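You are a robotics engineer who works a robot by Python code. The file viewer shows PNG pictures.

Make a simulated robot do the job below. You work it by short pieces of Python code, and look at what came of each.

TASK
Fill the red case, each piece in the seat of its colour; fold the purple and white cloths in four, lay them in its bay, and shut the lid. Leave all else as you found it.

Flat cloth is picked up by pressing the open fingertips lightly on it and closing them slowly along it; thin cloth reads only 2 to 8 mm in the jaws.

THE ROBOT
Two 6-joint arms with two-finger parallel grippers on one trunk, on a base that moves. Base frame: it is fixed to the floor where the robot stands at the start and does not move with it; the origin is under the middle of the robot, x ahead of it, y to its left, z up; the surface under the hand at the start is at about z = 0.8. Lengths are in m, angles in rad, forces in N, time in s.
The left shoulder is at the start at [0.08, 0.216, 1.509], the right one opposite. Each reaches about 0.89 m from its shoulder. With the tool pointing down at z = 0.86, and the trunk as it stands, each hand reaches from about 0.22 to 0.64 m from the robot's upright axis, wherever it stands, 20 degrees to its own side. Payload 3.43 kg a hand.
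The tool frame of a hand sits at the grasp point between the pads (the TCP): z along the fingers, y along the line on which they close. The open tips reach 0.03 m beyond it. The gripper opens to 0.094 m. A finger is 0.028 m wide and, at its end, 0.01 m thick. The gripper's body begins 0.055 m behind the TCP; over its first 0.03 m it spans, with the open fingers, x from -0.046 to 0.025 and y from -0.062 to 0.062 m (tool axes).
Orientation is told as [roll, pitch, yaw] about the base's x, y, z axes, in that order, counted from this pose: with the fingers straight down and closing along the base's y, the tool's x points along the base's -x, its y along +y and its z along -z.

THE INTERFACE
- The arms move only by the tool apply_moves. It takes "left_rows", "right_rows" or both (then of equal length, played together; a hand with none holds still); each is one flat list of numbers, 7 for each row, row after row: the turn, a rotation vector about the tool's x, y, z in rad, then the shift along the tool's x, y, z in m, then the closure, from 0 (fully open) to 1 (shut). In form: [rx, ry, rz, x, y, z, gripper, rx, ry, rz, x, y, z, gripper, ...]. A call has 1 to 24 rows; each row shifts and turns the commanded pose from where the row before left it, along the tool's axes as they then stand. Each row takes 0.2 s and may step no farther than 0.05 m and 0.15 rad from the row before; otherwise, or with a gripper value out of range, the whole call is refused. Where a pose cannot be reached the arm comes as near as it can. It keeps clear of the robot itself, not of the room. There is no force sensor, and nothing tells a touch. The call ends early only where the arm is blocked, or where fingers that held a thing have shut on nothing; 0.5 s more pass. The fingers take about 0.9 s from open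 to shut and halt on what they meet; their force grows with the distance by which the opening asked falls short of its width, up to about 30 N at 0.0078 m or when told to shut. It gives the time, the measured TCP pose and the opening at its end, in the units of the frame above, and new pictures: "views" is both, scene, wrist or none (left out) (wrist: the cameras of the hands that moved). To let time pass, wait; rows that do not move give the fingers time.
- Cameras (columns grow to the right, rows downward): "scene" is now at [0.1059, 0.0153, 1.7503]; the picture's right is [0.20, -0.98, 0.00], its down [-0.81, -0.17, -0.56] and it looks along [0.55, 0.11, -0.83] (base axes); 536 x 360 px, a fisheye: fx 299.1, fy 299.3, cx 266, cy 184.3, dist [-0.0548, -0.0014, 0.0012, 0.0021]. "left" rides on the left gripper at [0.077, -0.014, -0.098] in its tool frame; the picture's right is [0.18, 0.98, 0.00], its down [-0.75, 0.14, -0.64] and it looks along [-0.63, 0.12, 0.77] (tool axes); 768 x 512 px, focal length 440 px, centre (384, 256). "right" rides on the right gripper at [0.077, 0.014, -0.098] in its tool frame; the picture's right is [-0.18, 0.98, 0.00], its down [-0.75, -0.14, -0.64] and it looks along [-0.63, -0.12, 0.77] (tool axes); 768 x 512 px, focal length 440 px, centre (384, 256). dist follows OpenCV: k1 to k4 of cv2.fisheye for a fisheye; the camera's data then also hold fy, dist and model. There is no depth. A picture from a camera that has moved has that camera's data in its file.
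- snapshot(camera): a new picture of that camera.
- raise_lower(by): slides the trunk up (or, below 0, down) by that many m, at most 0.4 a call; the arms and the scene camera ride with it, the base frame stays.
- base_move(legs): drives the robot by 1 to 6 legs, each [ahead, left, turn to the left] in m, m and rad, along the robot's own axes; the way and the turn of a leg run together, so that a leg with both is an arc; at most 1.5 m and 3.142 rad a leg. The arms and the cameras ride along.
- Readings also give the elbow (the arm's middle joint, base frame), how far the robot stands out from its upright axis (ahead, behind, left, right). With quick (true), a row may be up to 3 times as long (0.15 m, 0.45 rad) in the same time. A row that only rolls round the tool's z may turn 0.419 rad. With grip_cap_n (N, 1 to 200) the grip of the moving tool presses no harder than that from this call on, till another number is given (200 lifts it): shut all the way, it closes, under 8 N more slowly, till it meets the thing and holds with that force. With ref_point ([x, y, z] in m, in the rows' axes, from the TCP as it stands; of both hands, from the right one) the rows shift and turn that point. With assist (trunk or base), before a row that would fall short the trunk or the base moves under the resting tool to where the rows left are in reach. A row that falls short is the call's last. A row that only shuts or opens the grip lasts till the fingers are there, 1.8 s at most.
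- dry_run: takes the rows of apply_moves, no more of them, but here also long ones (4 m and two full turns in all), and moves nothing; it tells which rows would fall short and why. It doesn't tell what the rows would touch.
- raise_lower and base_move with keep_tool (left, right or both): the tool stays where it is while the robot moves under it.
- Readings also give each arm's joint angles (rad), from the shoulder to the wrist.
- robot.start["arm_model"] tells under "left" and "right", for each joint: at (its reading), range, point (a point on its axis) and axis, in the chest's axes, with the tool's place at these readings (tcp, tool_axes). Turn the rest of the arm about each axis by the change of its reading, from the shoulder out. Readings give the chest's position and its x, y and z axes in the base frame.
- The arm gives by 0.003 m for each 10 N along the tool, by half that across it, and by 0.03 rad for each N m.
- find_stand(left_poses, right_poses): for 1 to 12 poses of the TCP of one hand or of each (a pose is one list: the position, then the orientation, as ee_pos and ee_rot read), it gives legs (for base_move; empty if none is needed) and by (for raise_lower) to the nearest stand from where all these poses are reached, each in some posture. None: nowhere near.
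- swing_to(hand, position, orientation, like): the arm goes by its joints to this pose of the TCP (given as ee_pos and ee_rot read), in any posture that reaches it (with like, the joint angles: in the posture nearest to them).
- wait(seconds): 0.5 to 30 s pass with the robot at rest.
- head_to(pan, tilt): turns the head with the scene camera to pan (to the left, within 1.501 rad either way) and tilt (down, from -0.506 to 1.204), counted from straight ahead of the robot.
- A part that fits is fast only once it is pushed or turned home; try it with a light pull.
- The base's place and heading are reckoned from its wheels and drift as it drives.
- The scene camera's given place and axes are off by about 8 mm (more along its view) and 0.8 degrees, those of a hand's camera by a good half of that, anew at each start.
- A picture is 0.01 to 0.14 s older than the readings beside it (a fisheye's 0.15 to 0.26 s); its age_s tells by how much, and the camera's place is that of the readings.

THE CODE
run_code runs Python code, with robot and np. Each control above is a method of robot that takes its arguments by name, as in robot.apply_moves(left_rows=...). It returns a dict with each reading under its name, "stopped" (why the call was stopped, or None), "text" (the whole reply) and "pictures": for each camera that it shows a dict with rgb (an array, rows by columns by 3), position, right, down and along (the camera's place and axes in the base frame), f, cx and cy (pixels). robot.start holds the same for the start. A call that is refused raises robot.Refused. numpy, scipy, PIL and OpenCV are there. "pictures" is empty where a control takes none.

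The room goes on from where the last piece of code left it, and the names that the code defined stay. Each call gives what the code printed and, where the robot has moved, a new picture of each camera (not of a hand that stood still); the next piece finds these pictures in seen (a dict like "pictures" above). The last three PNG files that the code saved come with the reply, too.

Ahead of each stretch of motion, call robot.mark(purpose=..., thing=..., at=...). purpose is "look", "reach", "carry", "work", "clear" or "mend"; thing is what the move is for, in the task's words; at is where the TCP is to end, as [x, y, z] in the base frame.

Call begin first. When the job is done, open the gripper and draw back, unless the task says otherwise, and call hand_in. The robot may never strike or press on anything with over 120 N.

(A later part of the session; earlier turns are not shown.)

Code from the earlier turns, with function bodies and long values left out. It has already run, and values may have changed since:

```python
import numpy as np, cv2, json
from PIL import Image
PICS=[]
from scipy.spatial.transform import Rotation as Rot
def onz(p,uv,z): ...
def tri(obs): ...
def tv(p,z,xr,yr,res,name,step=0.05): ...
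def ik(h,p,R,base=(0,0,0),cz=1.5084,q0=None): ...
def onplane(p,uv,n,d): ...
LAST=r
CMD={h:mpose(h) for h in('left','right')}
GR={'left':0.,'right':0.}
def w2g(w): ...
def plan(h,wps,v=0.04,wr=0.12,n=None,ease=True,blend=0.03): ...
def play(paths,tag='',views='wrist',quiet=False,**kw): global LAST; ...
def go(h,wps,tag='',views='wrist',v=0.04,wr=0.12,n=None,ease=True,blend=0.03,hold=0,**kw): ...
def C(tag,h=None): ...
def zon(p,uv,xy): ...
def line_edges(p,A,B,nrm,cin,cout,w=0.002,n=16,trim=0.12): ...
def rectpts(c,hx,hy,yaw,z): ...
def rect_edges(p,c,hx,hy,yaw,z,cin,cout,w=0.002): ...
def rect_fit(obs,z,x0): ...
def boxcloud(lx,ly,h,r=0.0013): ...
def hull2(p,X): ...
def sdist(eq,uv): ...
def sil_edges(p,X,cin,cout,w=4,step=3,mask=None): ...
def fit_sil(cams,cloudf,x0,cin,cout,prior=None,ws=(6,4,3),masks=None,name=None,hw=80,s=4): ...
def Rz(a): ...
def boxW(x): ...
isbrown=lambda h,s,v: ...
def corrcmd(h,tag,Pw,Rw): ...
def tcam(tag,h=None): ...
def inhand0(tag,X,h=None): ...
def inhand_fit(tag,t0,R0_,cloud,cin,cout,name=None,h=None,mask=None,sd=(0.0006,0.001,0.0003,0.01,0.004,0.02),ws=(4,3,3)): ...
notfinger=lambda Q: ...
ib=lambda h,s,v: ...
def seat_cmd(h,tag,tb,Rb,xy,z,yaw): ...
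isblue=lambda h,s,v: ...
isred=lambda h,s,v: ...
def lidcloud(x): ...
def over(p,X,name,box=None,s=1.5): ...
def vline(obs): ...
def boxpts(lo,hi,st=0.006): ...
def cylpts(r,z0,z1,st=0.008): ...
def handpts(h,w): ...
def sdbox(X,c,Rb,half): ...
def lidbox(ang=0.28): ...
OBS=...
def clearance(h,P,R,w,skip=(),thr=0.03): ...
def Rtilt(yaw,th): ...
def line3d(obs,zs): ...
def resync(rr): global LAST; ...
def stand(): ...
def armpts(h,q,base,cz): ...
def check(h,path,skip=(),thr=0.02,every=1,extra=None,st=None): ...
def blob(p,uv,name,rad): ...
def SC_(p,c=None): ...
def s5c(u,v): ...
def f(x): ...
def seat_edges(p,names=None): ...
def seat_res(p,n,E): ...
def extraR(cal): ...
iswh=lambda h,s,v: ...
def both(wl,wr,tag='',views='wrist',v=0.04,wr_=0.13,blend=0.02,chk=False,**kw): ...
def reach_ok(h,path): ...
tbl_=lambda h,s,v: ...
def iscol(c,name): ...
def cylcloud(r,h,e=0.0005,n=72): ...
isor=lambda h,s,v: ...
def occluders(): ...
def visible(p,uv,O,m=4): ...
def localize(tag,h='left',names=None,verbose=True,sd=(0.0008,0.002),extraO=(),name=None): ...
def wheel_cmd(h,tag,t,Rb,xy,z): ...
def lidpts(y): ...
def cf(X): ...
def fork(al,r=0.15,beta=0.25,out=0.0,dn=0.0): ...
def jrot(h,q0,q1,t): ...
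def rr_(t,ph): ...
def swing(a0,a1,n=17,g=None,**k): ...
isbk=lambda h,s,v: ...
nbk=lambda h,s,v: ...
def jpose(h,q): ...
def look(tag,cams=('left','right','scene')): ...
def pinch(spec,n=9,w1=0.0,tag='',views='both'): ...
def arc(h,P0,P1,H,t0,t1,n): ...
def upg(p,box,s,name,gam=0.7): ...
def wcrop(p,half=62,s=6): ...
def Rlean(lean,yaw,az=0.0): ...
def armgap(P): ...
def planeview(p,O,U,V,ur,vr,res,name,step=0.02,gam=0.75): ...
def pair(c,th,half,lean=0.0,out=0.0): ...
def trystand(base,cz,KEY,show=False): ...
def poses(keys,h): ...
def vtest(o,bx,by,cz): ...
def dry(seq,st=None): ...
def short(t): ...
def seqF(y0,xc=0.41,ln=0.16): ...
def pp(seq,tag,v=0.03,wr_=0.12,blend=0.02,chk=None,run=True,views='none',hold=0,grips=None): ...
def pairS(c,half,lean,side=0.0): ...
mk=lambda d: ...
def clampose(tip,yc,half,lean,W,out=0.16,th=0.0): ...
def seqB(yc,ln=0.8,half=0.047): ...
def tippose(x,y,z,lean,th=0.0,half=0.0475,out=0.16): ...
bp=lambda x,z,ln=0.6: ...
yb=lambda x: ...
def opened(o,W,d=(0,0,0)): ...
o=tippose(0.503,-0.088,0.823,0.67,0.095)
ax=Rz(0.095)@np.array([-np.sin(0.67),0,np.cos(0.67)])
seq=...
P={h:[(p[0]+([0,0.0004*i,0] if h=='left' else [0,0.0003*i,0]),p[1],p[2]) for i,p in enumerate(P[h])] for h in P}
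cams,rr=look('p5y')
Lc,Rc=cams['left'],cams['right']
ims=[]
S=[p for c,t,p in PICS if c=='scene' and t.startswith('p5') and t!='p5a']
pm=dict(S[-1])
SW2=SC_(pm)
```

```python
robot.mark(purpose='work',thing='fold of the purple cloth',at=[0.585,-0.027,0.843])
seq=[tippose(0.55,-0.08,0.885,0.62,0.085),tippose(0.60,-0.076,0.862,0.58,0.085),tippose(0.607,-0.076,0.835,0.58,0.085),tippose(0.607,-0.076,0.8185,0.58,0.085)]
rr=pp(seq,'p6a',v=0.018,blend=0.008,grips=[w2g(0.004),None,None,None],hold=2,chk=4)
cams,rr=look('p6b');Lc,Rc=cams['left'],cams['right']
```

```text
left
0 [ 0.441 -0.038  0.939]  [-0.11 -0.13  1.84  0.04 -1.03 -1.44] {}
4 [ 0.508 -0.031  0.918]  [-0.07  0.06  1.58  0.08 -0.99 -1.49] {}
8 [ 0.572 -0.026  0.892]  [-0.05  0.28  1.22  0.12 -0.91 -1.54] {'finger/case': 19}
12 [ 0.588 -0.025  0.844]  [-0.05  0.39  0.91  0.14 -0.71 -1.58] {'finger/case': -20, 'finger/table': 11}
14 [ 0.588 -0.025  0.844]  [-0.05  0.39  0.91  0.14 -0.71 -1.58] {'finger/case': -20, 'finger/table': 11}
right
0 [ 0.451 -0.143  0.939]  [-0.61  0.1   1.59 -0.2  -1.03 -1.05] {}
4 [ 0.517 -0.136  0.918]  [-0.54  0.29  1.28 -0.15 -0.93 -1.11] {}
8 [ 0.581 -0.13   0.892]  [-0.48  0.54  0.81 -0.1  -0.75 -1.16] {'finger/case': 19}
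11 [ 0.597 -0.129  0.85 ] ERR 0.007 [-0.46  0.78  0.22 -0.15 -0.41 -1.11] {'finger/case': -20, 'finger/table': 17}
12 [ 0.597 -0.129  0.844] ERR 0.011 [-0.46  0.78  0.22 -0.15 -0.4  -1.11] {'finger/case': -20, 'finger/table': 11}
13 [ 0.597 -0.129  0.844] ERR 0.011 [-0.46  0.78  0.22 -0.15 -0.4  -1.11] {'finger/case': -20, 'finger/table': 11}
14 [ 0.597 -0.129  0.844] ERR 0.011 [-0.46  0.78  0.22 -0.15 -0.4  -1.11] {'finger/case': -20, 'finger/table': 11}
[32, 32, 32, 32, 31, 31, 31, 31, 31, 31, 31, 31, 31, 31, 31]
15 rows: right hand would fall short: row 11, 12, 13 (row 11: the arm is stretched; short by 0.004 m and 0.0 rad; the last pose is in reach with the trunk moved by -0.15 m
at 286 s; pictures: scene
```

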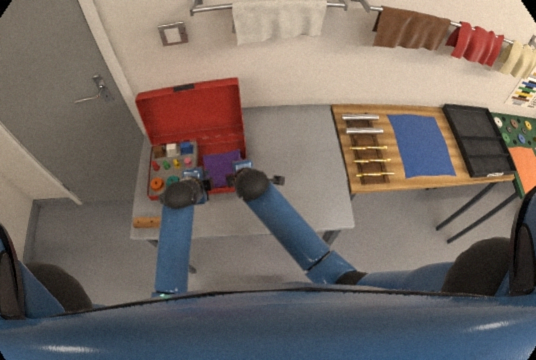

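```python
print('FL',tri([(C('p5h','right'),(74.9,345.4)),(SW2,(238.2,45.8))]),tri([(C('p5h','right'),(74.9,345.4)),(C('p5j','left'),(743.4,400.6))]))
print('FR',tri([(C('p5h','left'),(692.6,391.7)),(SW2,(320.5,35.0))]))
print('BR on x planes',[np.round(onplane(C('p5h','left'),(683.1,356.6),(1,0,0),x),3) for x in [0.74,0.76,0.78]])
print('BL on x planes',[np.round(onplane(SW2,(232.3,32.5),(1,0,0),x),3) for x in [0.74,0.76,0.78]])
S1=[p for c,t,p in PICS if c=='scene' and t in('c3','c4','c5','hem0','hem1b','hem2b','hem3b','hem4b')];pm=dict(S1[0]);pm['rgb']=np.mean([x['rgb'] for x in S1],0).astype(np.uint8);SW1=SC_(pm)
print('BL',tri([(SW2,(232.3,32.5)),(SW1,(179+97/6,11+(865-516)/6))]))
print('rail L',tri([(SW2,(232.2,5.8)),(SW1,(179+68/6,11+(705-516)/6))]),'rail R',tri([(SW2,(327,4.0)),(SW1,(179+724/6,11+(652-516)/6))]))
```

```text
FL (array([ 0.7066, -0.1656,  1.1956]), array([0.0008, 0.0008])) (array([ 0.7095, -0.1625,  1.195 ]), array([0.0003, 0.0003]))
FR (array([ 0.7173, -0.3962,  1.2206]), array([0.0007, 0.0007]))
BR on x planes [array([ 0.74 , -0.396,  1.199]), array([ 0.76 , -0.412,  1.2  ]), array([ 0.78 , -0.428,  1.201])]
BL on x planes [array([ 0.74 , -0.151,  1.223]), array([ 0.76, -0.15,  1.21]), array([ 0.78 , -0.148,  1.197])]
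BL (array([ 0.7254, -0.1517,  1.2334]), array([0.0011, 0.0011]))
rail L (array([ 0.7026, -0.1603,  1.3341]), array([0.0005, 0.0005])) rail R (array([ 0.7131, -0.4009,  1.3305]), array([0.0016, 0.0016]))
at 286 s; pictures: none, as the robot has not moved
```

```python
OBS['rail']=(np.array([0.72,-0.27,1.328]),np.eye(3),np.array([0.012,0.22,0.012]))
ST1=((0.068,-0.294,0.01),1.505)
def railpose(h,tip,al,W,az=0.0):
    yw=-np.pi/2 if h=='left' else np.pi/2
    R=Rlean(np.pi/2+al,yw,az);n=R[:,1]*np.sign(R[2,1])
    return (np.array(tip)-0.03*R[:,2]+n*W/2,R,w2g(W))
for al in [0.5,0.8,1.0]:
    for h,tip in [('left',(0.725,-0.178,1.215)),('right',(0.735,-0.382,1.24))]:
        P,R,g=railpose(h,tip,al,0.04);q,e=ik(h,P,R,*ST1,np.array([-0.2,0.3,0,1.2,0,1.0,-1.5]));print(al,h,np.round(q,2),round(e,4),clearance(h,P,R,0.04,thr=0.04))
```

```text
0.5 left [-0.28  0.06  0.    1.55  0.48  0.53 -2.12] 0.0 {}
0.5 right [-0.32  0.09  0.    1.58  0.63  0.5  -2.31] 0.0 {'finger/rail': 32}
0.8 left [-0.25  0.2   0.    1.17  0.2   1.02 -1.85] 0.0 {}
0.8 right [-0.29  0.22  0.    1.23  0.26  0.96 -1.94] 0.0 {}
1.0 left [-0.24  0.37  0.    0.81  0.12  1.4  -1.78] 0.0 {}
1.0 right [-0.27  0.37  0.    0.9   0.15  1.32 -1.85] 0.0 {}
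at 286 s; pictures: none, as the robot has not moved
```

```python
def jpath(h,q0,q1,g0,g1,vmax=0.04,wmax=0.135,n=None):
    ts=np.linspace(0,1,101);Q=[np.array(q0)*(1-t)+np.array(q1)*t for t in ts];X=[jpose(h,q) for q in Q]
    L=np.r_[0,np.cumsum([max(np.linalg.norm(b[0]-a[0])/vmax,Rot.from_matrix(a[1].T@b[1]).magnitude()/wmax) for a,b in zip(X[:-1],X[1:])])]
    N=n or int(np.ceil(L[-1]+1.5));w=np.ones(N);w[0]=0.55;w[-1]=0.35;w[-2]=0.75;s=np.cumsum(w)/w.sum()*L[-1]
    tt=np.interp(s,L,ts);return [(*jpose(h,np.array(q0)*(1-t)+np.array(q1)*t),g0+(g1-g0)*t) for t in tt]
def qnow(h):
    base,cz=stand();return ik(h,CMD[h][0],CMD[h][1],base,cz,np.array(LAST[h+'_joint angles']))[0]
QPRE={}
for h,tip,az in [('left',(0.615,-0.172,1.135),-0.1),('right',(0.62,-0.388,1.155),0.1)]:
    P,R,g=railpose(h,tip,0.65,0.05,az);QPRE[h],e=ik(h,P,R,*ST1,np.array([-0.2,0.0,0,1.5,0.2,0.7,-1.7]));print(h,np.round(QPRE[h],2),e)
pr=jpath('right',qnow('right'),QPRE['right'],GR['right'],w2g(0.05))
Rl=Rlean(0.58,-np.pi/2,0.0)
def tipP(tip,R,W):
    n=R[:,1]*np.sign(R[2,1]);return np.array(tip)-0.03*R[:,2]+n*W/2
pl=plan('left',[(tipP((0.53,-0.055,0.90),Rl,0.004),Rl,w2g(0.008)),(tipP((0.597,-0.118,0.868),Rl,0.004),None,w2g(0.004)),(tipP((0.605,-0.122,0.842),Rl,0.004),None,None)],v=0.018,blend=0.01)
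e=pl[-1];pl+=[(e[0]+[0,0,-dz],e[1],e[2]) for dz in [0.009,0.017,0.0225,0.0245,0.0245]]
P={'left':pl,'right':pr+[pr[-1]]*(len(pl)-len(pr))};print(len(pl),len(pr))
check('left',P['left'],every=4,skip=('case','table'));check('right',pr,every=3);print(armgap(P))
print(short(dry([{h:P[h][i] for h in P} for i in range(len(pl))])))
```

```text
left [-0.28 -0.14  0.    1.41  0.16  0.96 -1.77] 1.918364623633901e-12
right [-0.35 -0.14  0.    1.48  0.26  0.91 -1.89] 8.654913343504087e-10
19 15
0 [ 0.441 -0.041  0.94 ]  [-0.13 -0.13  1.84  0.02 -1.04 -1.42] {}
4 [ 0.506 -0.053  0.928]  [-0.18  0.09  1.6  -0.09 -1.1  -1.38] {}
8 [ 0.554 -0.092  0.908]  [-0.25  0.26  1.31 -0.15 -1.01 -1.29] {}
12 [ 0.589 -0.121  0.874]  [-0.29  0.42  0.96 -0.21 -0.83 -1.19] {}
16 [ 0.59  -0.122  0.846]  [-0.29  0.48  0.78 -0.24 -0.71 -1.15] {}
18 [ 0.59  -0.122  0.844]  [-0.29  0.48  0.76 -0.24 -0.7  -1.15] {}
0 [ 0.449 -0.14   0.945]  [-0.62  0.07  1.62 -0.19 -0.96 -1.08] {}
3 [ 0.477 -0.134  0.973]  [-0.55  0.02  1.58 -0.08 -0.5  -1.27] {}
6 [ 0.49  -0.157  1.017]  [-0.49 -0.03  1.55  0.03 -0.05 -1.47] {}
9 [ 0.485 -0.208  1.062]  [-0.42 -0.08  1.52  0.13  0.38 -1.66] {}
12 [ 0.458 -0.274  1.098]  [-0.37 -0.12  1.49  0.23  0.77 -1.83] {}
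14 [ 0.443 -0.299  1.107]  [-0.35 -0.14  1.48  0.26  0.91 -1.89] {}
[29, 25, 22, 21, 14, 14, 13, 18, 26, 35, 48, 64, 77, 91, 98, 98, 98, 99, 99]
every row is in reach
at 286 s; pictures: scene
```

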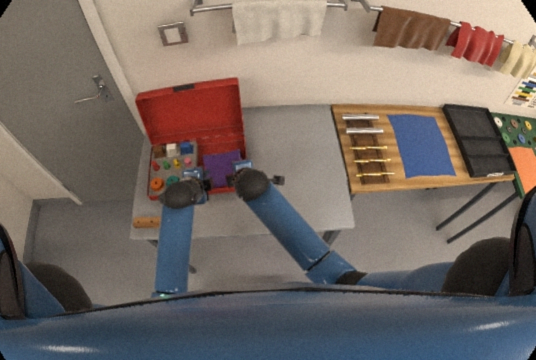

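```python
q0=qnow('right');q1=QPRE['right'];N=16;w=np.ones(N);w[0]=0.55;w[-1]=0.35;w[-2]=0.75;tt=np.cumsum(w)/w.sum()
pr=[]
for t in tt:
    q=q0*(1-t)+q1*t;t1=1-(1-t)**2.0;q[0]=q0[0]*(1-t1)+q1[0]*t1;pr.append((*jpose('right',q),GR['right']+(w2g(0.05)-GR['right'])*t))
P={'left':pl,'right':pr+[pr[-1]]*(len(pl)-len(pr))};print(armgap(P))
t=short(dry([{h:P[h][i] for h in P} for i in range(len(pl))]));print(t)
robot.mark(purpose='work',thing='fold of the purple cloth',at=[0.59,-0.122,0.844])
if t.startswith('every'):
    rr=play(P,'p6a','none');cams,rr=look('p6b')
```

```text
[33, 36, 38, 41, 44, 42, 39, 39, 42, 47, 50, 62, 70, 82, 92, 98, 98, 99, 99]
every row is in reach
left pos [ 0.5902 -0.1227  0.8429] rot [0.579, 0.0, -1.567] w 0.005 | meas-cmd mm [-0.  -0.7 -0.8] rot [-0.     0.001  0.004] q [-0.272, 0.461, 0.0, 0.794, -0.239, -0.71, -1.147]
right pos [ 0.4431 -0.2995  1.1069] rot [-2.215, 0.002, 1.672] w 0.0493 | meas-cmd mm [-0.4 -0.1 -0.5] rot [-0.003  0.006  0.   ] q [-0.37, -0.129, 0.0, 1.471, 0.26, 0.906, -1.892]
t 290.3 chest [-0.0702, -0.2021, 1.4558] stopped None
at 290 s; pictures: scene, right, left
```

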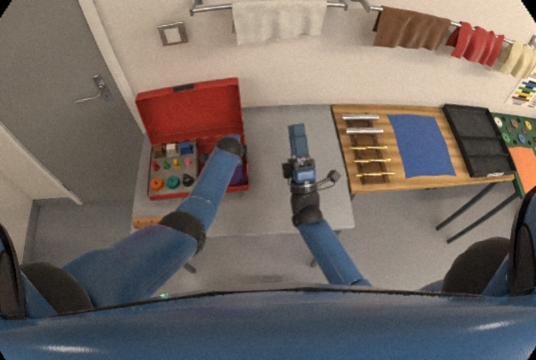

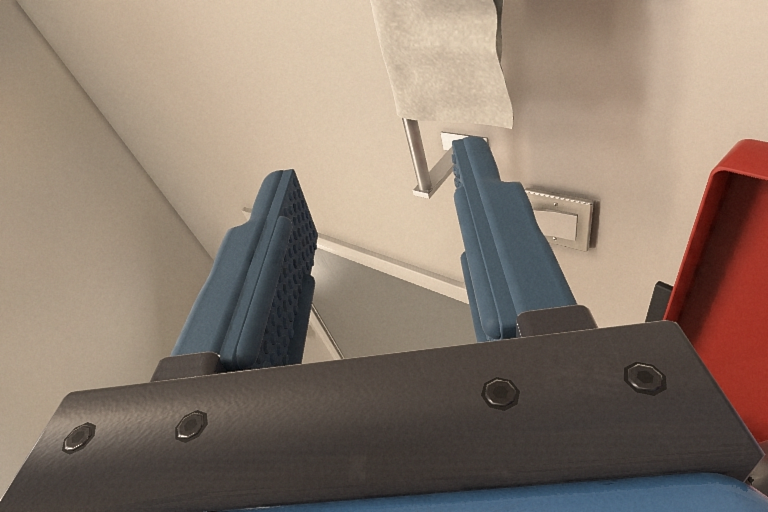

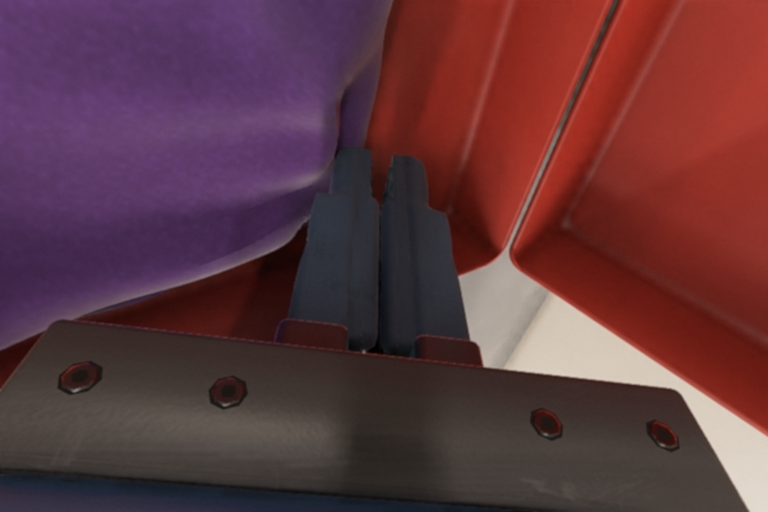

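```python
robot.mark(purpose='clear',thing='purple cloth',at=[0.53,-0.10,0.93])
P0,R=CMD['left']
rr=go('left',[(P0+[0.0,0,0.03],None,None),(P0+[-0.05,0.012,0.085],None,w2g(0.02))],'p6c','none',v=0.025,blend=0.012)
cams,rr=look('p6d')
upg(cams['scene'],(160,100,300,230),8,'s.png',0.8)
```

```text
left pos [ 0.5402 -0.1106  0.9276] rot [0.578, -0.002, -1.567] w 0.0184 | meas-cmd mm [-0.  -0.6 -1.1] rot [-0.002  0.002  0.004] q [-0.278, 0.216, 0.0, 1.438, -0.176, -1.101, -1.244]
t 292.0 chest [-0.0696, -0.202, 1.4558] stopped None
at 292 s; pictures: scene, left, s.png
```

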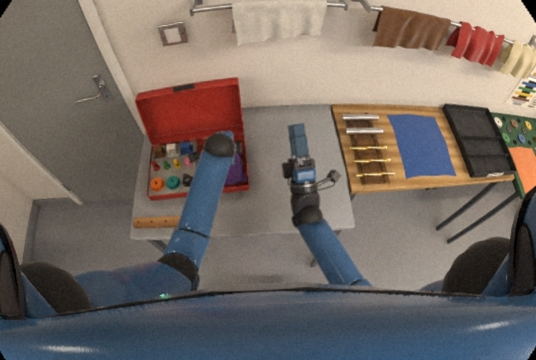

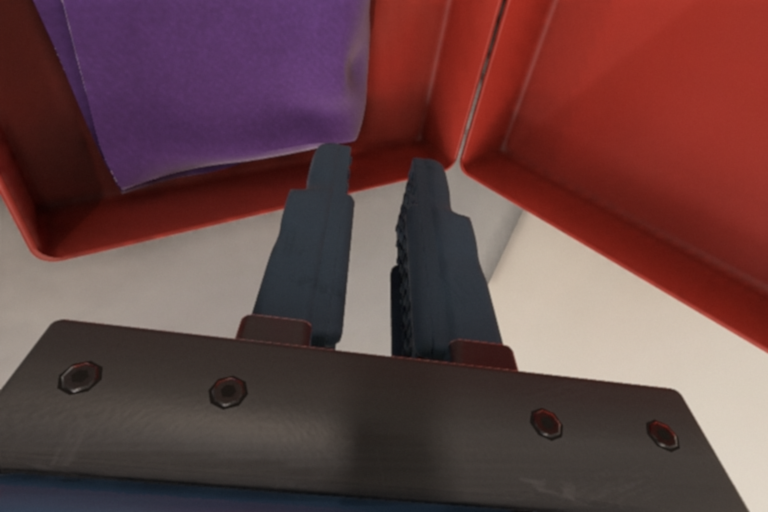

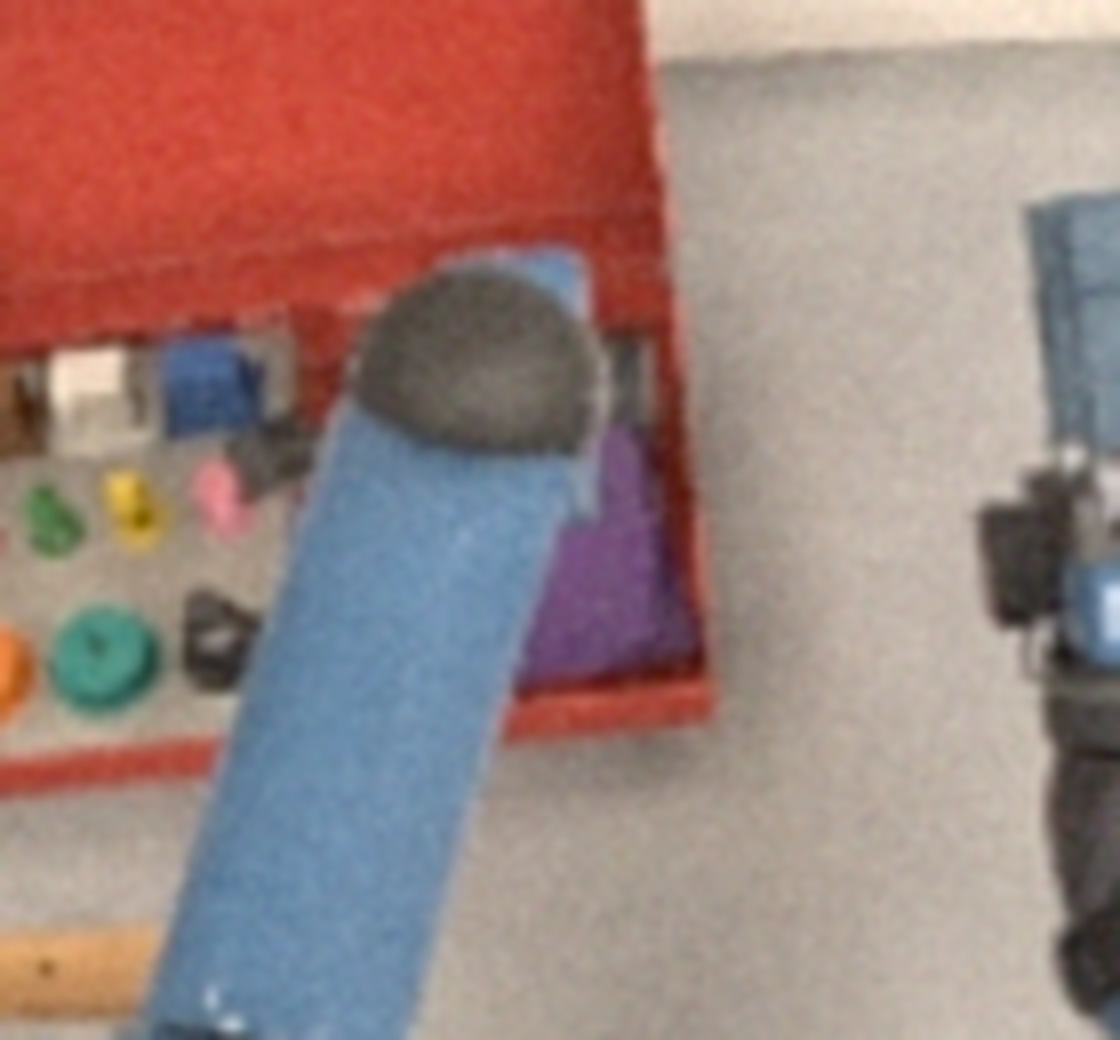

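```python
pl=jpath('left',qnow('left'),QPRE['left'],GR['left'],w2g(0.05))
check('left',pl,every=3,thr=0.04);print(armgap({'left':pl}));t=short(dry([{'left':p} for p in pl]));print(t)
robot.mark(purpose='reach',thing='white cloth',at=[0.70,-0.178,1.19])
if t.startswith('every'):
    rr=play({'left':pl},'w0','none')
    rr=robot.raise_lower(by=0.049);resync(rr);print(rr['stopped'],stand())
    (x0,y0,th),c0=stand();dd=Rz(-th)@np.array([0.066-x0,-0.294-y0,0])
    rr=robot.base_move(legs=[[float(dd[0]),float(dd[1]),0.0]]);resync(rr);print(rr['stopped'],stand())
    cams,rr=look('w1');Lc,Rc=cams['left'],cams['right'];print(CMD['left'][0],CMD['right'][0])
```

```text
0 [ 0.545 -0.115  0.929]  [-0.3   0.22  1.42 -0.16 -1.02 -1.27] {}
3 [ 0.561 -0.136  0.947]  [-0.29  0.13  1.42 -0.09 -0.57 -1.38] {}
6 [ 0.554 -0.142  0.984]  [-0.29  0.05  1.42 -0.01 -0.11 -1.5 ] {}
9 [ 0.522 -0.126  1.031]  [-0.29 -0.03  1.42  0.06  0.35 -1.61] {}
12 [ 0.465 -0.091  1.074]  [-0.28 -0.11  1.41  0.14  0.8  -1.73] {}
14 [ 0.438 -0.076  1.088]  [-0.28 -0.14  1.41  0.16  0.96 -1.77] {}
[101, 100, 100, 100, 100, 100, 100, 101, 102, 104, 108, 115, 124, 133, 137]
every row is in reach
left pos [ 0.4381 -0.0757  1.0863] rot [2.217, 0.002, -1.67] w 0.0504 | meas-cmd mm [-0.4  0.  -1.2] rot [0.002 0.004 0.   ] q [-0.258, -0.157, 0.0, 1.428, 0.164, 0.96, -1.768]
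t 295.4 chest [-0.0698, -0.202, 1.4557] stopped None
None ((-0.0692, -0.2019, np.float64(0.010700661664877998)), 1.5041)
None ((0.0676, -0.2986, np.float64(0.013300545768631905)), 1.5041)
[ 0.5759 -0.1738  1.1349] [ 0.5802 -0.397   1.1542]
at 299 s; pictures: scene, right, left
```

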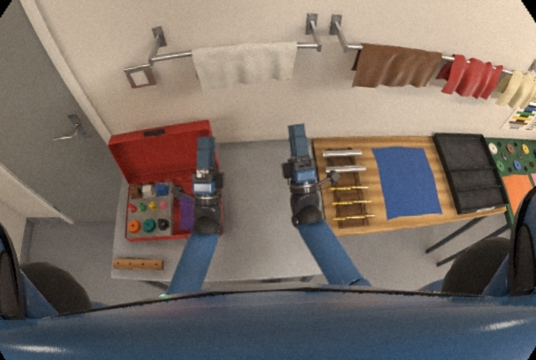

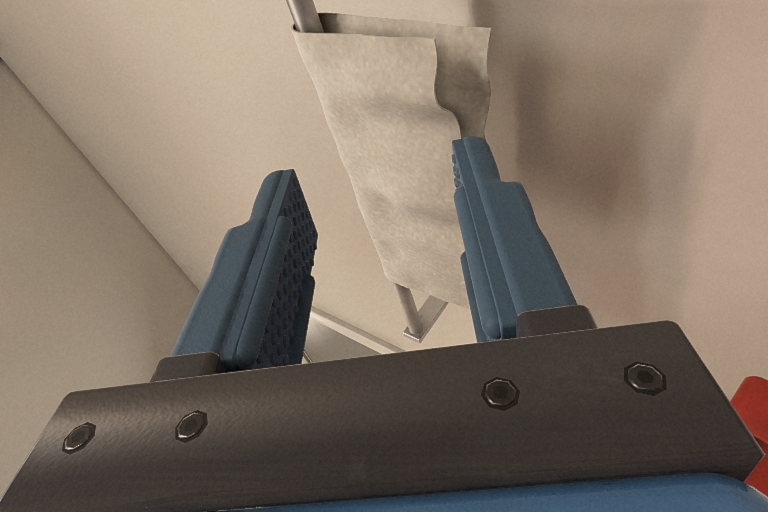

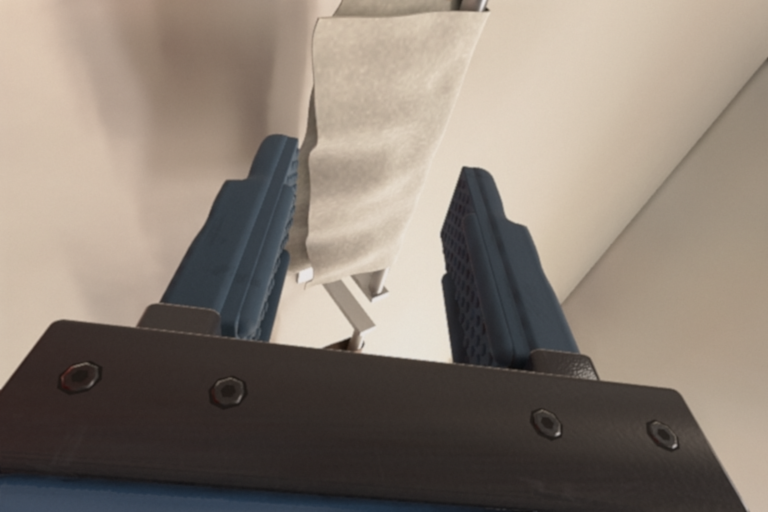

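```python
upg(Lc,(270,0,510,320),3.5,'l.png',1.0);upg(Rc,(270,0,510,320),3.5,'r.png',1.0)
Sc=cams['scene'];upg(Sc,(180,25,320,105),10,'s.png',1.2)
```

```text
at 299 s; pictures: l.png, r.png, s.png
```

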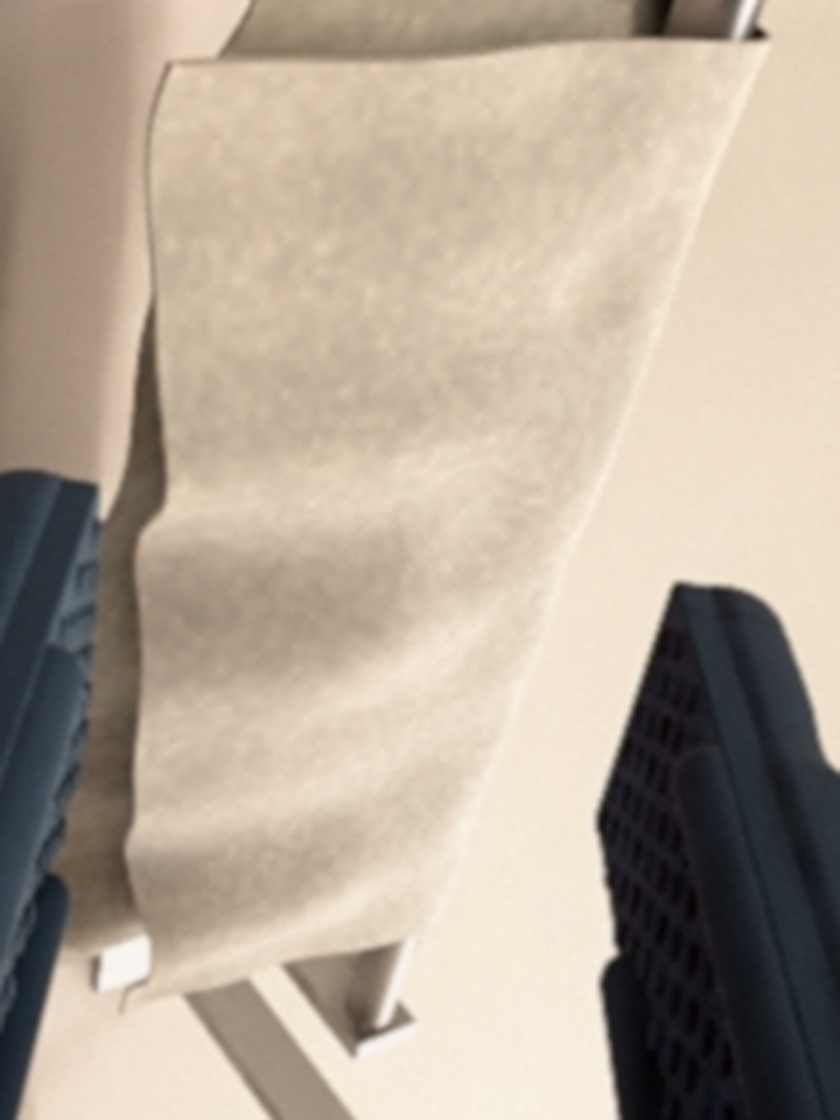

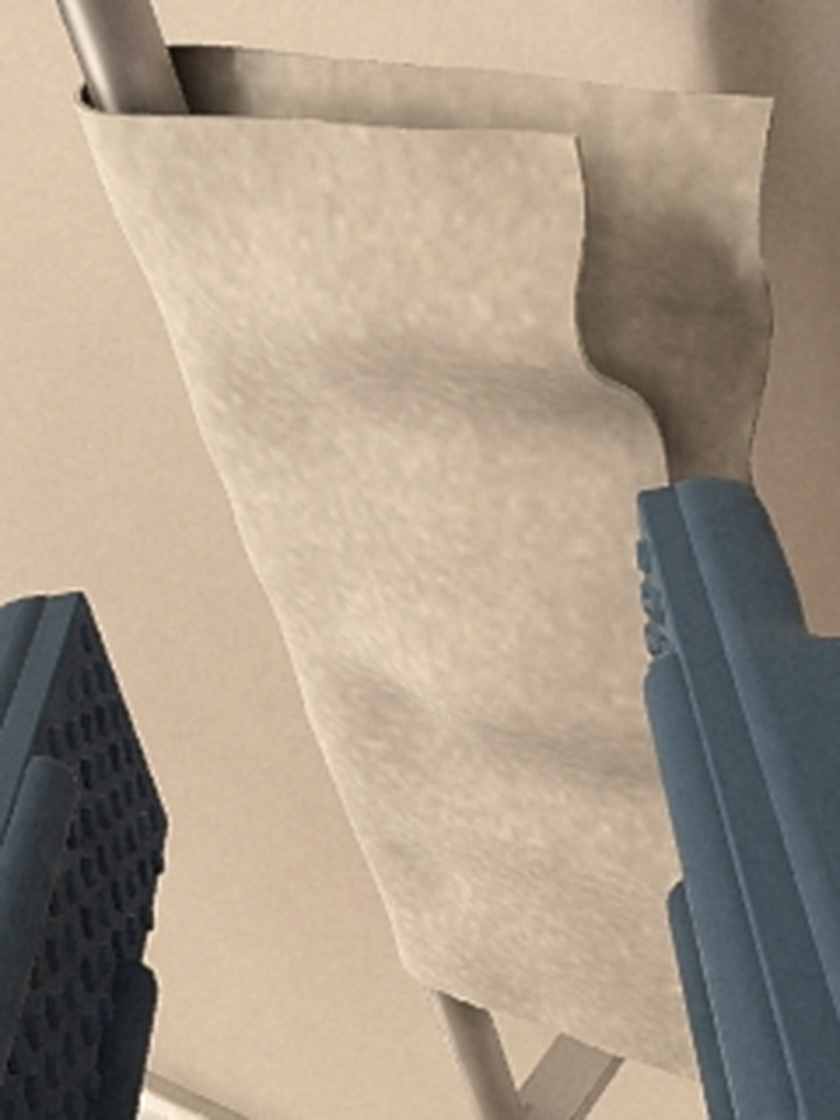

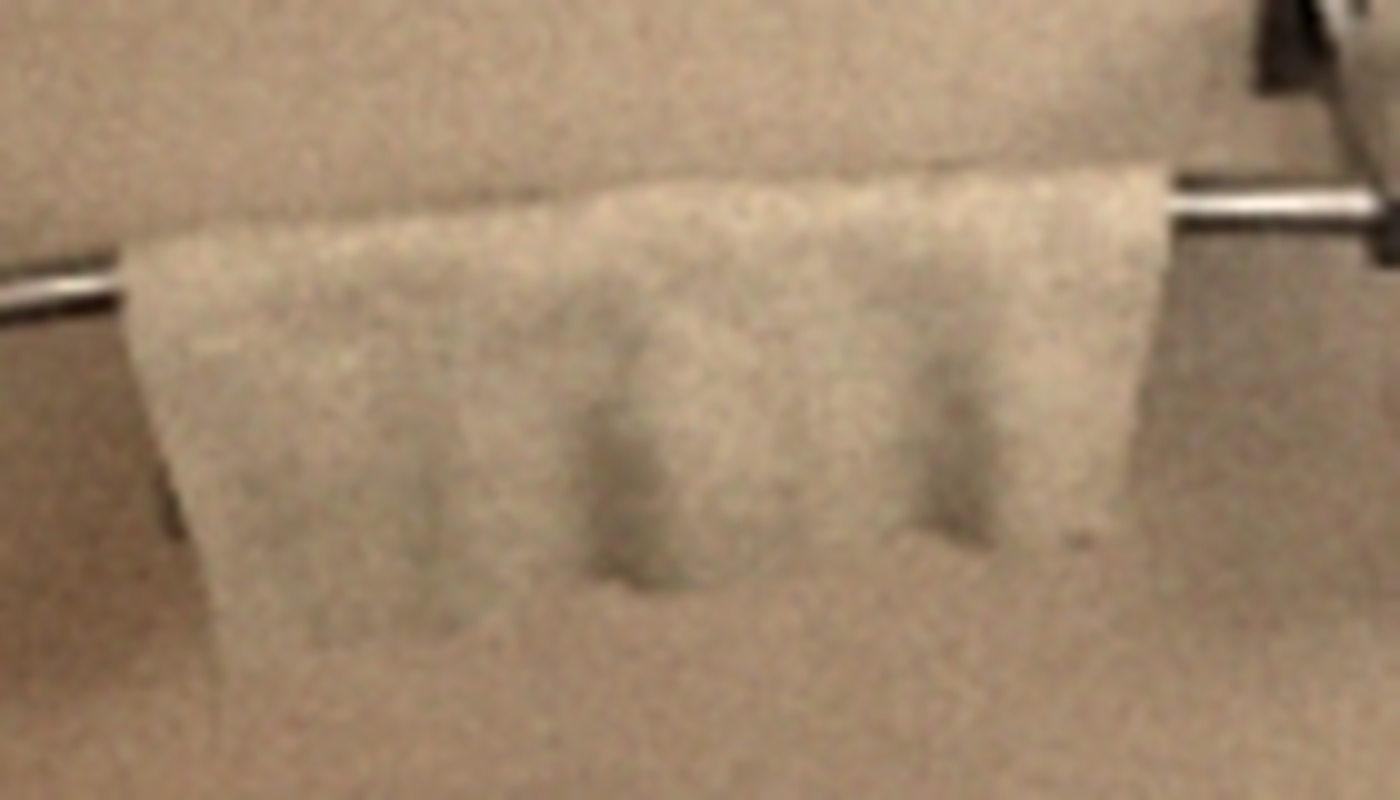

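```python
print('FR',tri([(Rc,(434.5,38.5)),(Lc,(304.5,289))]),tri([(Rc,(434.5,38.5)),(Sc,(292,79))]))
print('FL',tri([(Lc,(318,18)),(Sc,(202.5,93))]),tri([(Lc,(318,18)),(C('p6b','right'),(513,128))]))
AL=0.85
o={'left':railpose('left',(0.672,-0.177,1.155),AL,0.05),'right':railpose('right',(0.678,-0.385,1.18),AL,0.05)}
rr=pp([o],'w2',v=0.022,chk=9)
cams,rr=look('w3');L1,R1=Lc,Rc;Lc,Rc=cams['left'],cams['right']
```

```text
FR (array([ 0.7186, -0.3958,  1.2204]), array([0.0004, 0.0004])) (array([ 0.7158, -0.3979,  1.2192]), array([0.001, 0.001]))
FL (array([ 0.7126, -0.1661,  1.1945]), array([0.0006, 0.0006])) (array([ 0.7091, -0.1642,  1.1933]), array([0.0007, 0.0007]))
left
0 [ 0.585 -0.174  1.137]  [-0.28 -0.1   1.36  0.17  1.   -1.78] {}
4 [ 0.633 -0.177  1.149]  [-0.28  0.14  1.04  0.18  1.26 -1.82] {}
right
0 [ 0.589 -0.395  1.157]  [-0.35 -0.1   1.43  0.26  0.96 -1.9 ] {}
4 [ 0.639 -0.385  1.174]  [-0.33  0.13  1.14  0.24  1.19 -1.93] {}
[133, 127, 122, 116, 113]
5 rows: every row is in reach
left pos [ 0.6319 -0.1755  1.1496] rot [2.423, -0.002, -1.571] w 0.0504 | meas-cmd mm [-1.5  1.5  0.6] rot [-0.002 -0.002 -0.   ] q [-0.248, 0.119, 0.0, 1.068, 0.182, 1.258, -1.826]
right pos [ 0.6384 -0.3836  1.1746] rot [-2.424, 0.002, 1.569] w 0.0493 | meas-cmd mm [-1.   1.4  0.6] rot [-0.002 -0.003 -0.002] q [-0.36, 0.154, 0.0, 1.112, 0.243, 1.201, -1.929]
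t 300.3 chest [0.0659, -0.2974, 1.5041] stopped None
at 300 s; pictures: scene, right, left
```

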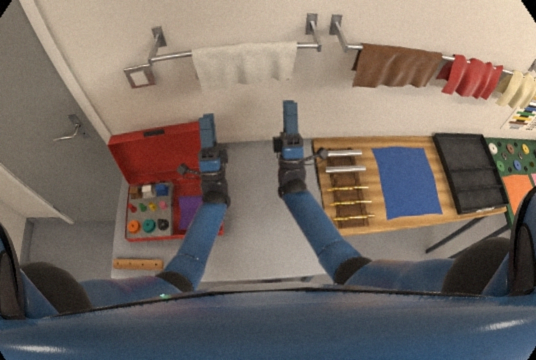

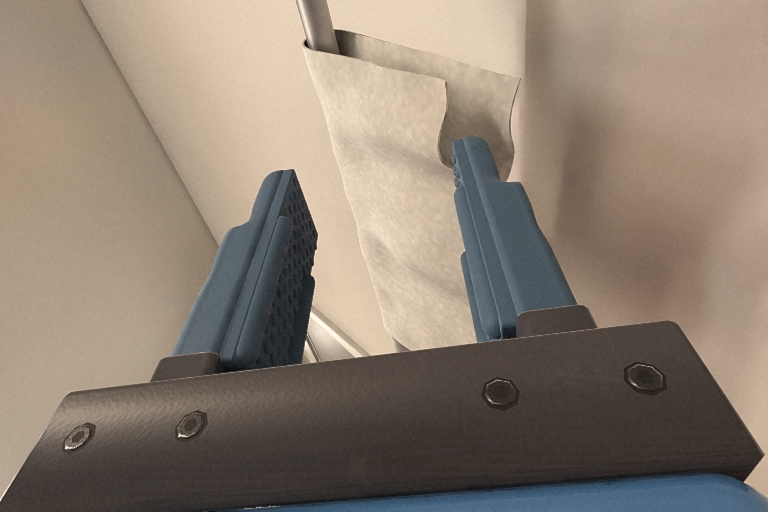

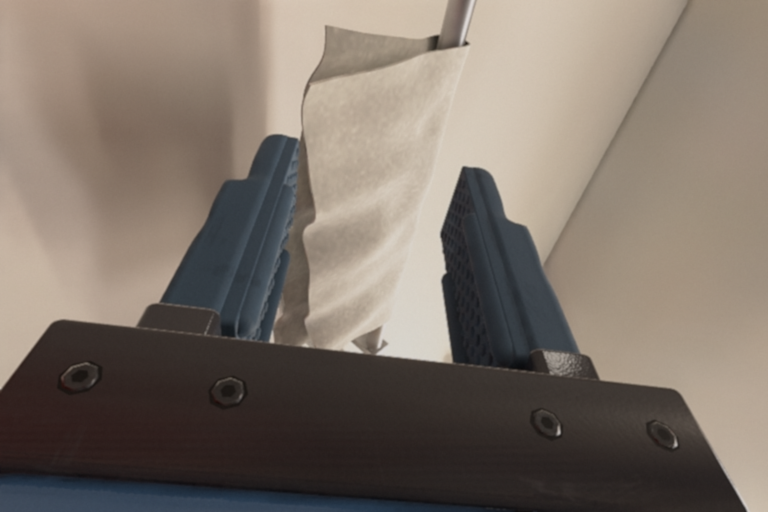

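```python
print('FL',tri([(Lc,(310,84)),(L1,(318,18)),(Sc,(202.5,93))]))
print('BL',tri([(Lc,(326,25)),(Sc,(197.5,79))]))
print('FR',tri([(Rc,(445,80)),(R1,(434.5,38.5)),(L1,(304.5,289))]))
print('BR',tri([(Rc,(521,78)),(R1,(491,28))]))
print('railR',tri([(Rc,(304,43)),(R1,(292,28))]),'railL',tri([(Lc,(469,44)),(L1,(490,11))]))
print('front edge R',[np.round(onz(Rc,u,1.219),3).tolist() for u in [(445,80),(447,105),(443,128),(438,150),(447,166)]])
print('back edge R',[np.round(onz(Rc,u,1.203),3).tolist() for u in [(521,78),(513,105),(510,130),(514,160)]])
print('front edge L',[np.round(onz(Lc,u,1.196),3).tolist() for u in [(310,84),(304,100),(302,120),(306,150),(312,190)]])
upg(Lc,(280,10,400,170),6,'l.png',1.0);upg(Rc,(410,50,540,200),6,'r.png',1.0)
```

```text
FL (array([ 0.7119, -0.1657,  1.1953]), array([0.0013, 0.0009, 0.001 ]))
BL (array([ 0.7364, -0.154 ,  1.226 ]), array([0.0028, 0.0028]))
FR (array([ 0.7183, -0.3958,  1.2207]), array([0.001 , 0.    , 0.0009]))
BR (array([ 0.7354, -0.3934,  1.1976]), array([0.0001, 0.0001]))
railR (array([ 0.7173, -0.403 ,  1.3262]), array([0.0003, 0.0003])) railL (array([ 0.712 , -0.159 ,  1.3192]), array([0., 0.]))
front edge R [[0.715, -0.397, 1.219], [0.715, -0.387, 1.219], [0.711, -0.378, 1.219], [0.707, -0.37, 1.219], [0.711, -0.36, 1.219]]
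back edge R [[0.743, -0.39, 1.203], [0.738, -0.38, 1.203], [0.736, -0.37, 1.203], [0.738, -0.354, 1.203]]
front edge L [[0.711, -0.165, 1.196], [0.714, -0.173, 1.196], [0.714, -0.182, 1.196], [0.711, -0.195, 1.196], [0.704, -0.213, 1.196]]
at 300 s; pictures: l.png, r.png
```

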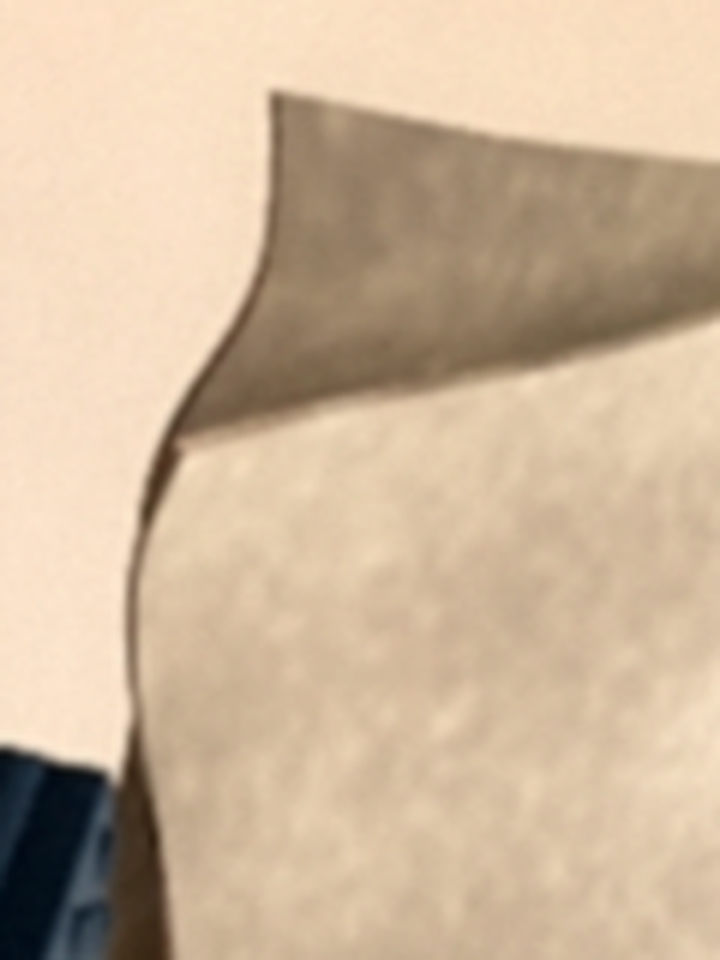

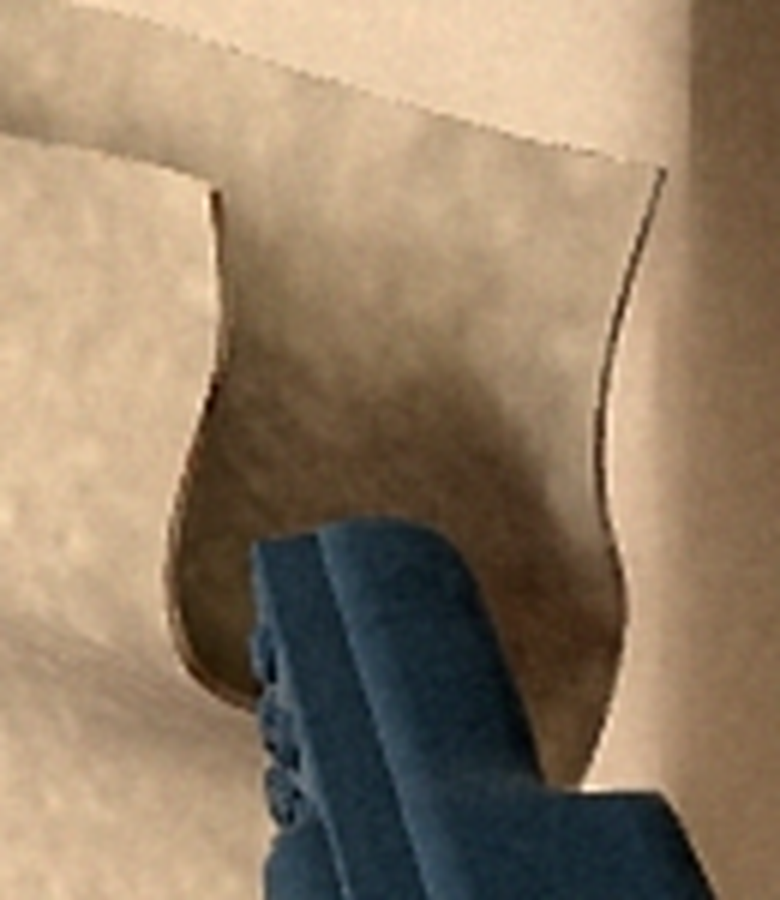

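```python
AL=1.0;a_=np.array([np.cos(AL),0,np.sin(AL)]);n_=np.array([-np.sin(AL),0,np.cos(AL)])
EL=np.array([0.7135+0.001,-0.179,1.196]);ER=np.array([0.718+0.001,-0.385,1.2205])
def rp(s,g,W): return {'left':railpose('left',EL+s*a_-g*n_,AL,W),'right':railpose('right',ER+s*a_-g*n_,AL,W)}
rr=pp([rp(-0.025,0.005,0.056),rp(0.021,0.0045,0.056)],'w4',v=0.012,blend=0.008,chk=4,grips=[w2g(0.056),None])
cams,rr=look('w5');Lc,Rc=cams['left'],cams['right']
```

```text
left
0 [ 0.639 -0.177  1.151]  [-0.27  0.18  0.98  0.17  1.31 -1.82] {}
4 [ 0.672 -0.179  1.173]  [-0.24  0.37  0.72  0.12  1.49 -1.78] {}
8 [ 0.69  -0.179  1.201]  [-0.23  0.37  0.82  0.12  1.39 -1.78] {}
right
0 [ 0.645 -0.385  1.176]  [-0.32  0.16  1.09  0.23  1.23 -1.91] {}
4 [ 0.677 -0.385  1.198]  [-0.28  0.33  0.87  0.16  1.39 -1.85] {}
8 [ 0.694 -0.385  1.226]  [-0.27  0.35  0.94  0.16  1.3  -1.85] {}
[112, 112, 111, 110, 110, 110, 110, 110, 110]
9 rows: every row is in reach
left pos [ 0.6886 -0.1782  1.2019] rot [2.567, -0.003, -1.571] w 0.0544 | meas-cmd mm [-1.3  0.8  0.8] rot [-0.003  0.004 -0.   ] q [-0.208, 0.333, 0.0, 0.887, 0.126, 1.36, -1.78]
right pos [ 0.6926 -0.3843  1.2263] rot [-2.571, 0.003, 1.569] w 0.0572 | meas-cmd mm [-1.8  0.7  0.7] rot [-0.003 -0.    -0.002] q [-0.3, 0.363, 0.0, 0.923, 0.155, 1.307, -1.859]
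t 302.7 chest [0.0658, -0.2974, 1.5041] stopped None
at 303 s; pictures: scene, right, left
```

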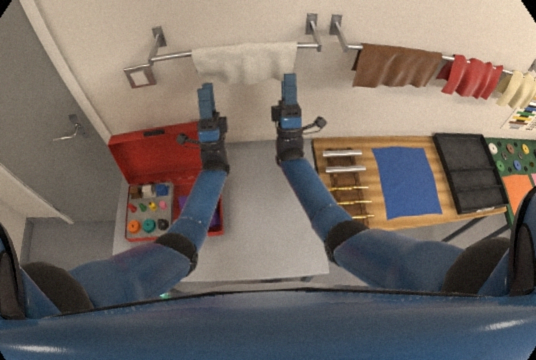

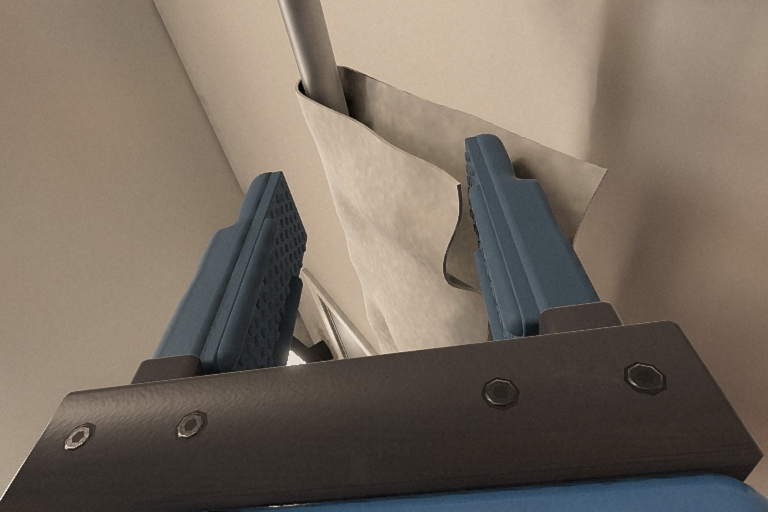

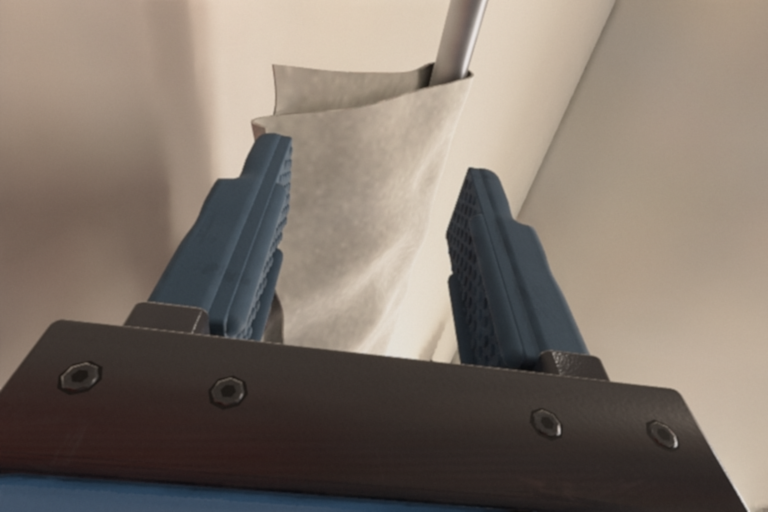

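```python
robot.mark(purpose='mend',thing='left corner of the white cloth',at=[0.675,-0.179,1.165])
p=railpose('left',EL-0.016*a_-0.012*n_,AL,0.056)
p1=railpose('left',EL-0.008*a_-0.005*n_,AL,0.056)
rr=go('left',[(p1[0],None,None),(p[0],None,None)],'w6','none',v=0.012,blend=0.004)
cams,rr=look('w7',('left',));Lc=cams['left']
upg(Lc,(220,40,420,240),5,'l.png',1.0)
```

```text
left pos [ 0.6744 -0.1779  1.1663] rot [2.566, -0.003, -1.571] w 0.0544 | meas-cmd mm [-1.8  1.1  0.4] rot [-0.003  0.005 -0.   ] q [-0.213, 0.365, 0.0, 0.71, 0.126, 1.506, -1.768]
t 304.1 chest [0.066, -0.2974, 1.5041] stopped None
at 304 s; pictures: scene, left, l.png
```

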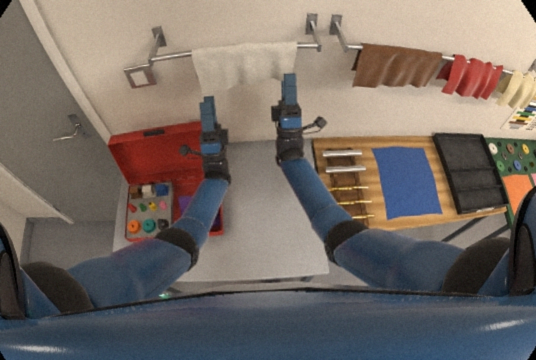

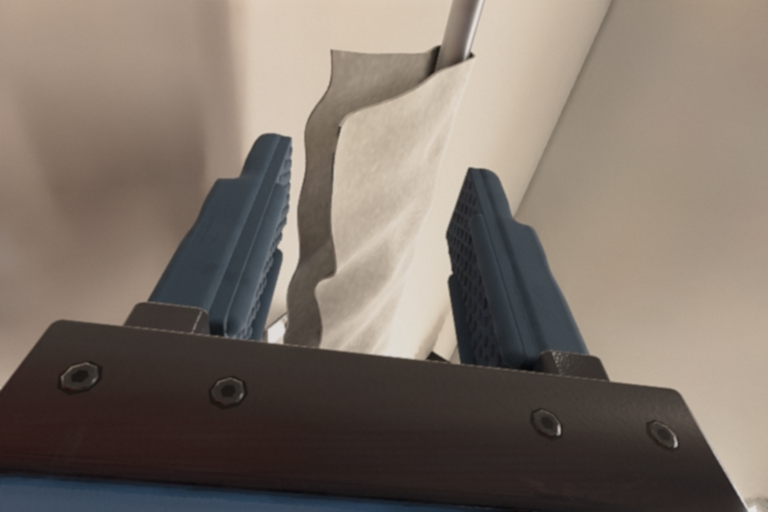

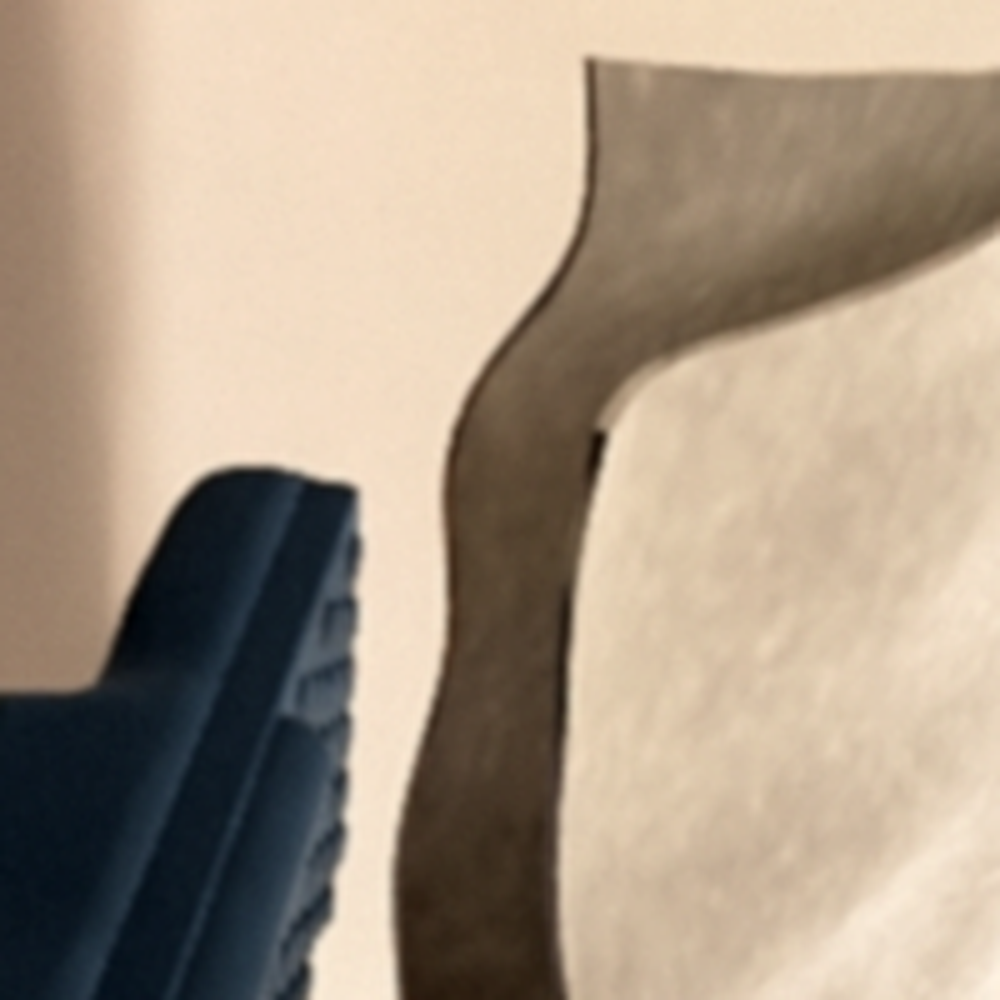

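```python
c=onplane(Lc,(340,126),(0,1,0),-0.166);print(np.round(c,4),(c-EL)@a_,(c-EL)@n_)
p=railpose('left',EL+0.023*a_-0.009*n_,AL,0.056)
rr=go('left',[(p[0],None,None)],'w8','none',v=0.012)
cams,rr=look('w9',('left','right'));Lc=cams['left']
upg(Lc,(220,40,420,240),5,'l.png',1.0)
```

```text
[ 0.7127 -0.166   1.2   ] 0.0024214027367309176 0.003702305000681715
left pos [ 0.6936 -0.1782  1.2007] rot [2.567, -0.003, -1.571] w 0.0544 | meas-cmd mm [-1.1  0.8  0.3] rot [-0.003  0.004 -0.   ] q [-0.204, 0.356, 0.0, 0.848, 0.124, 1.375, -1.775]
t 306.8 chest [0.0657, -0.2974, 1.5041] stopped None
at 307 s; pictures: scene, left, l.png
```

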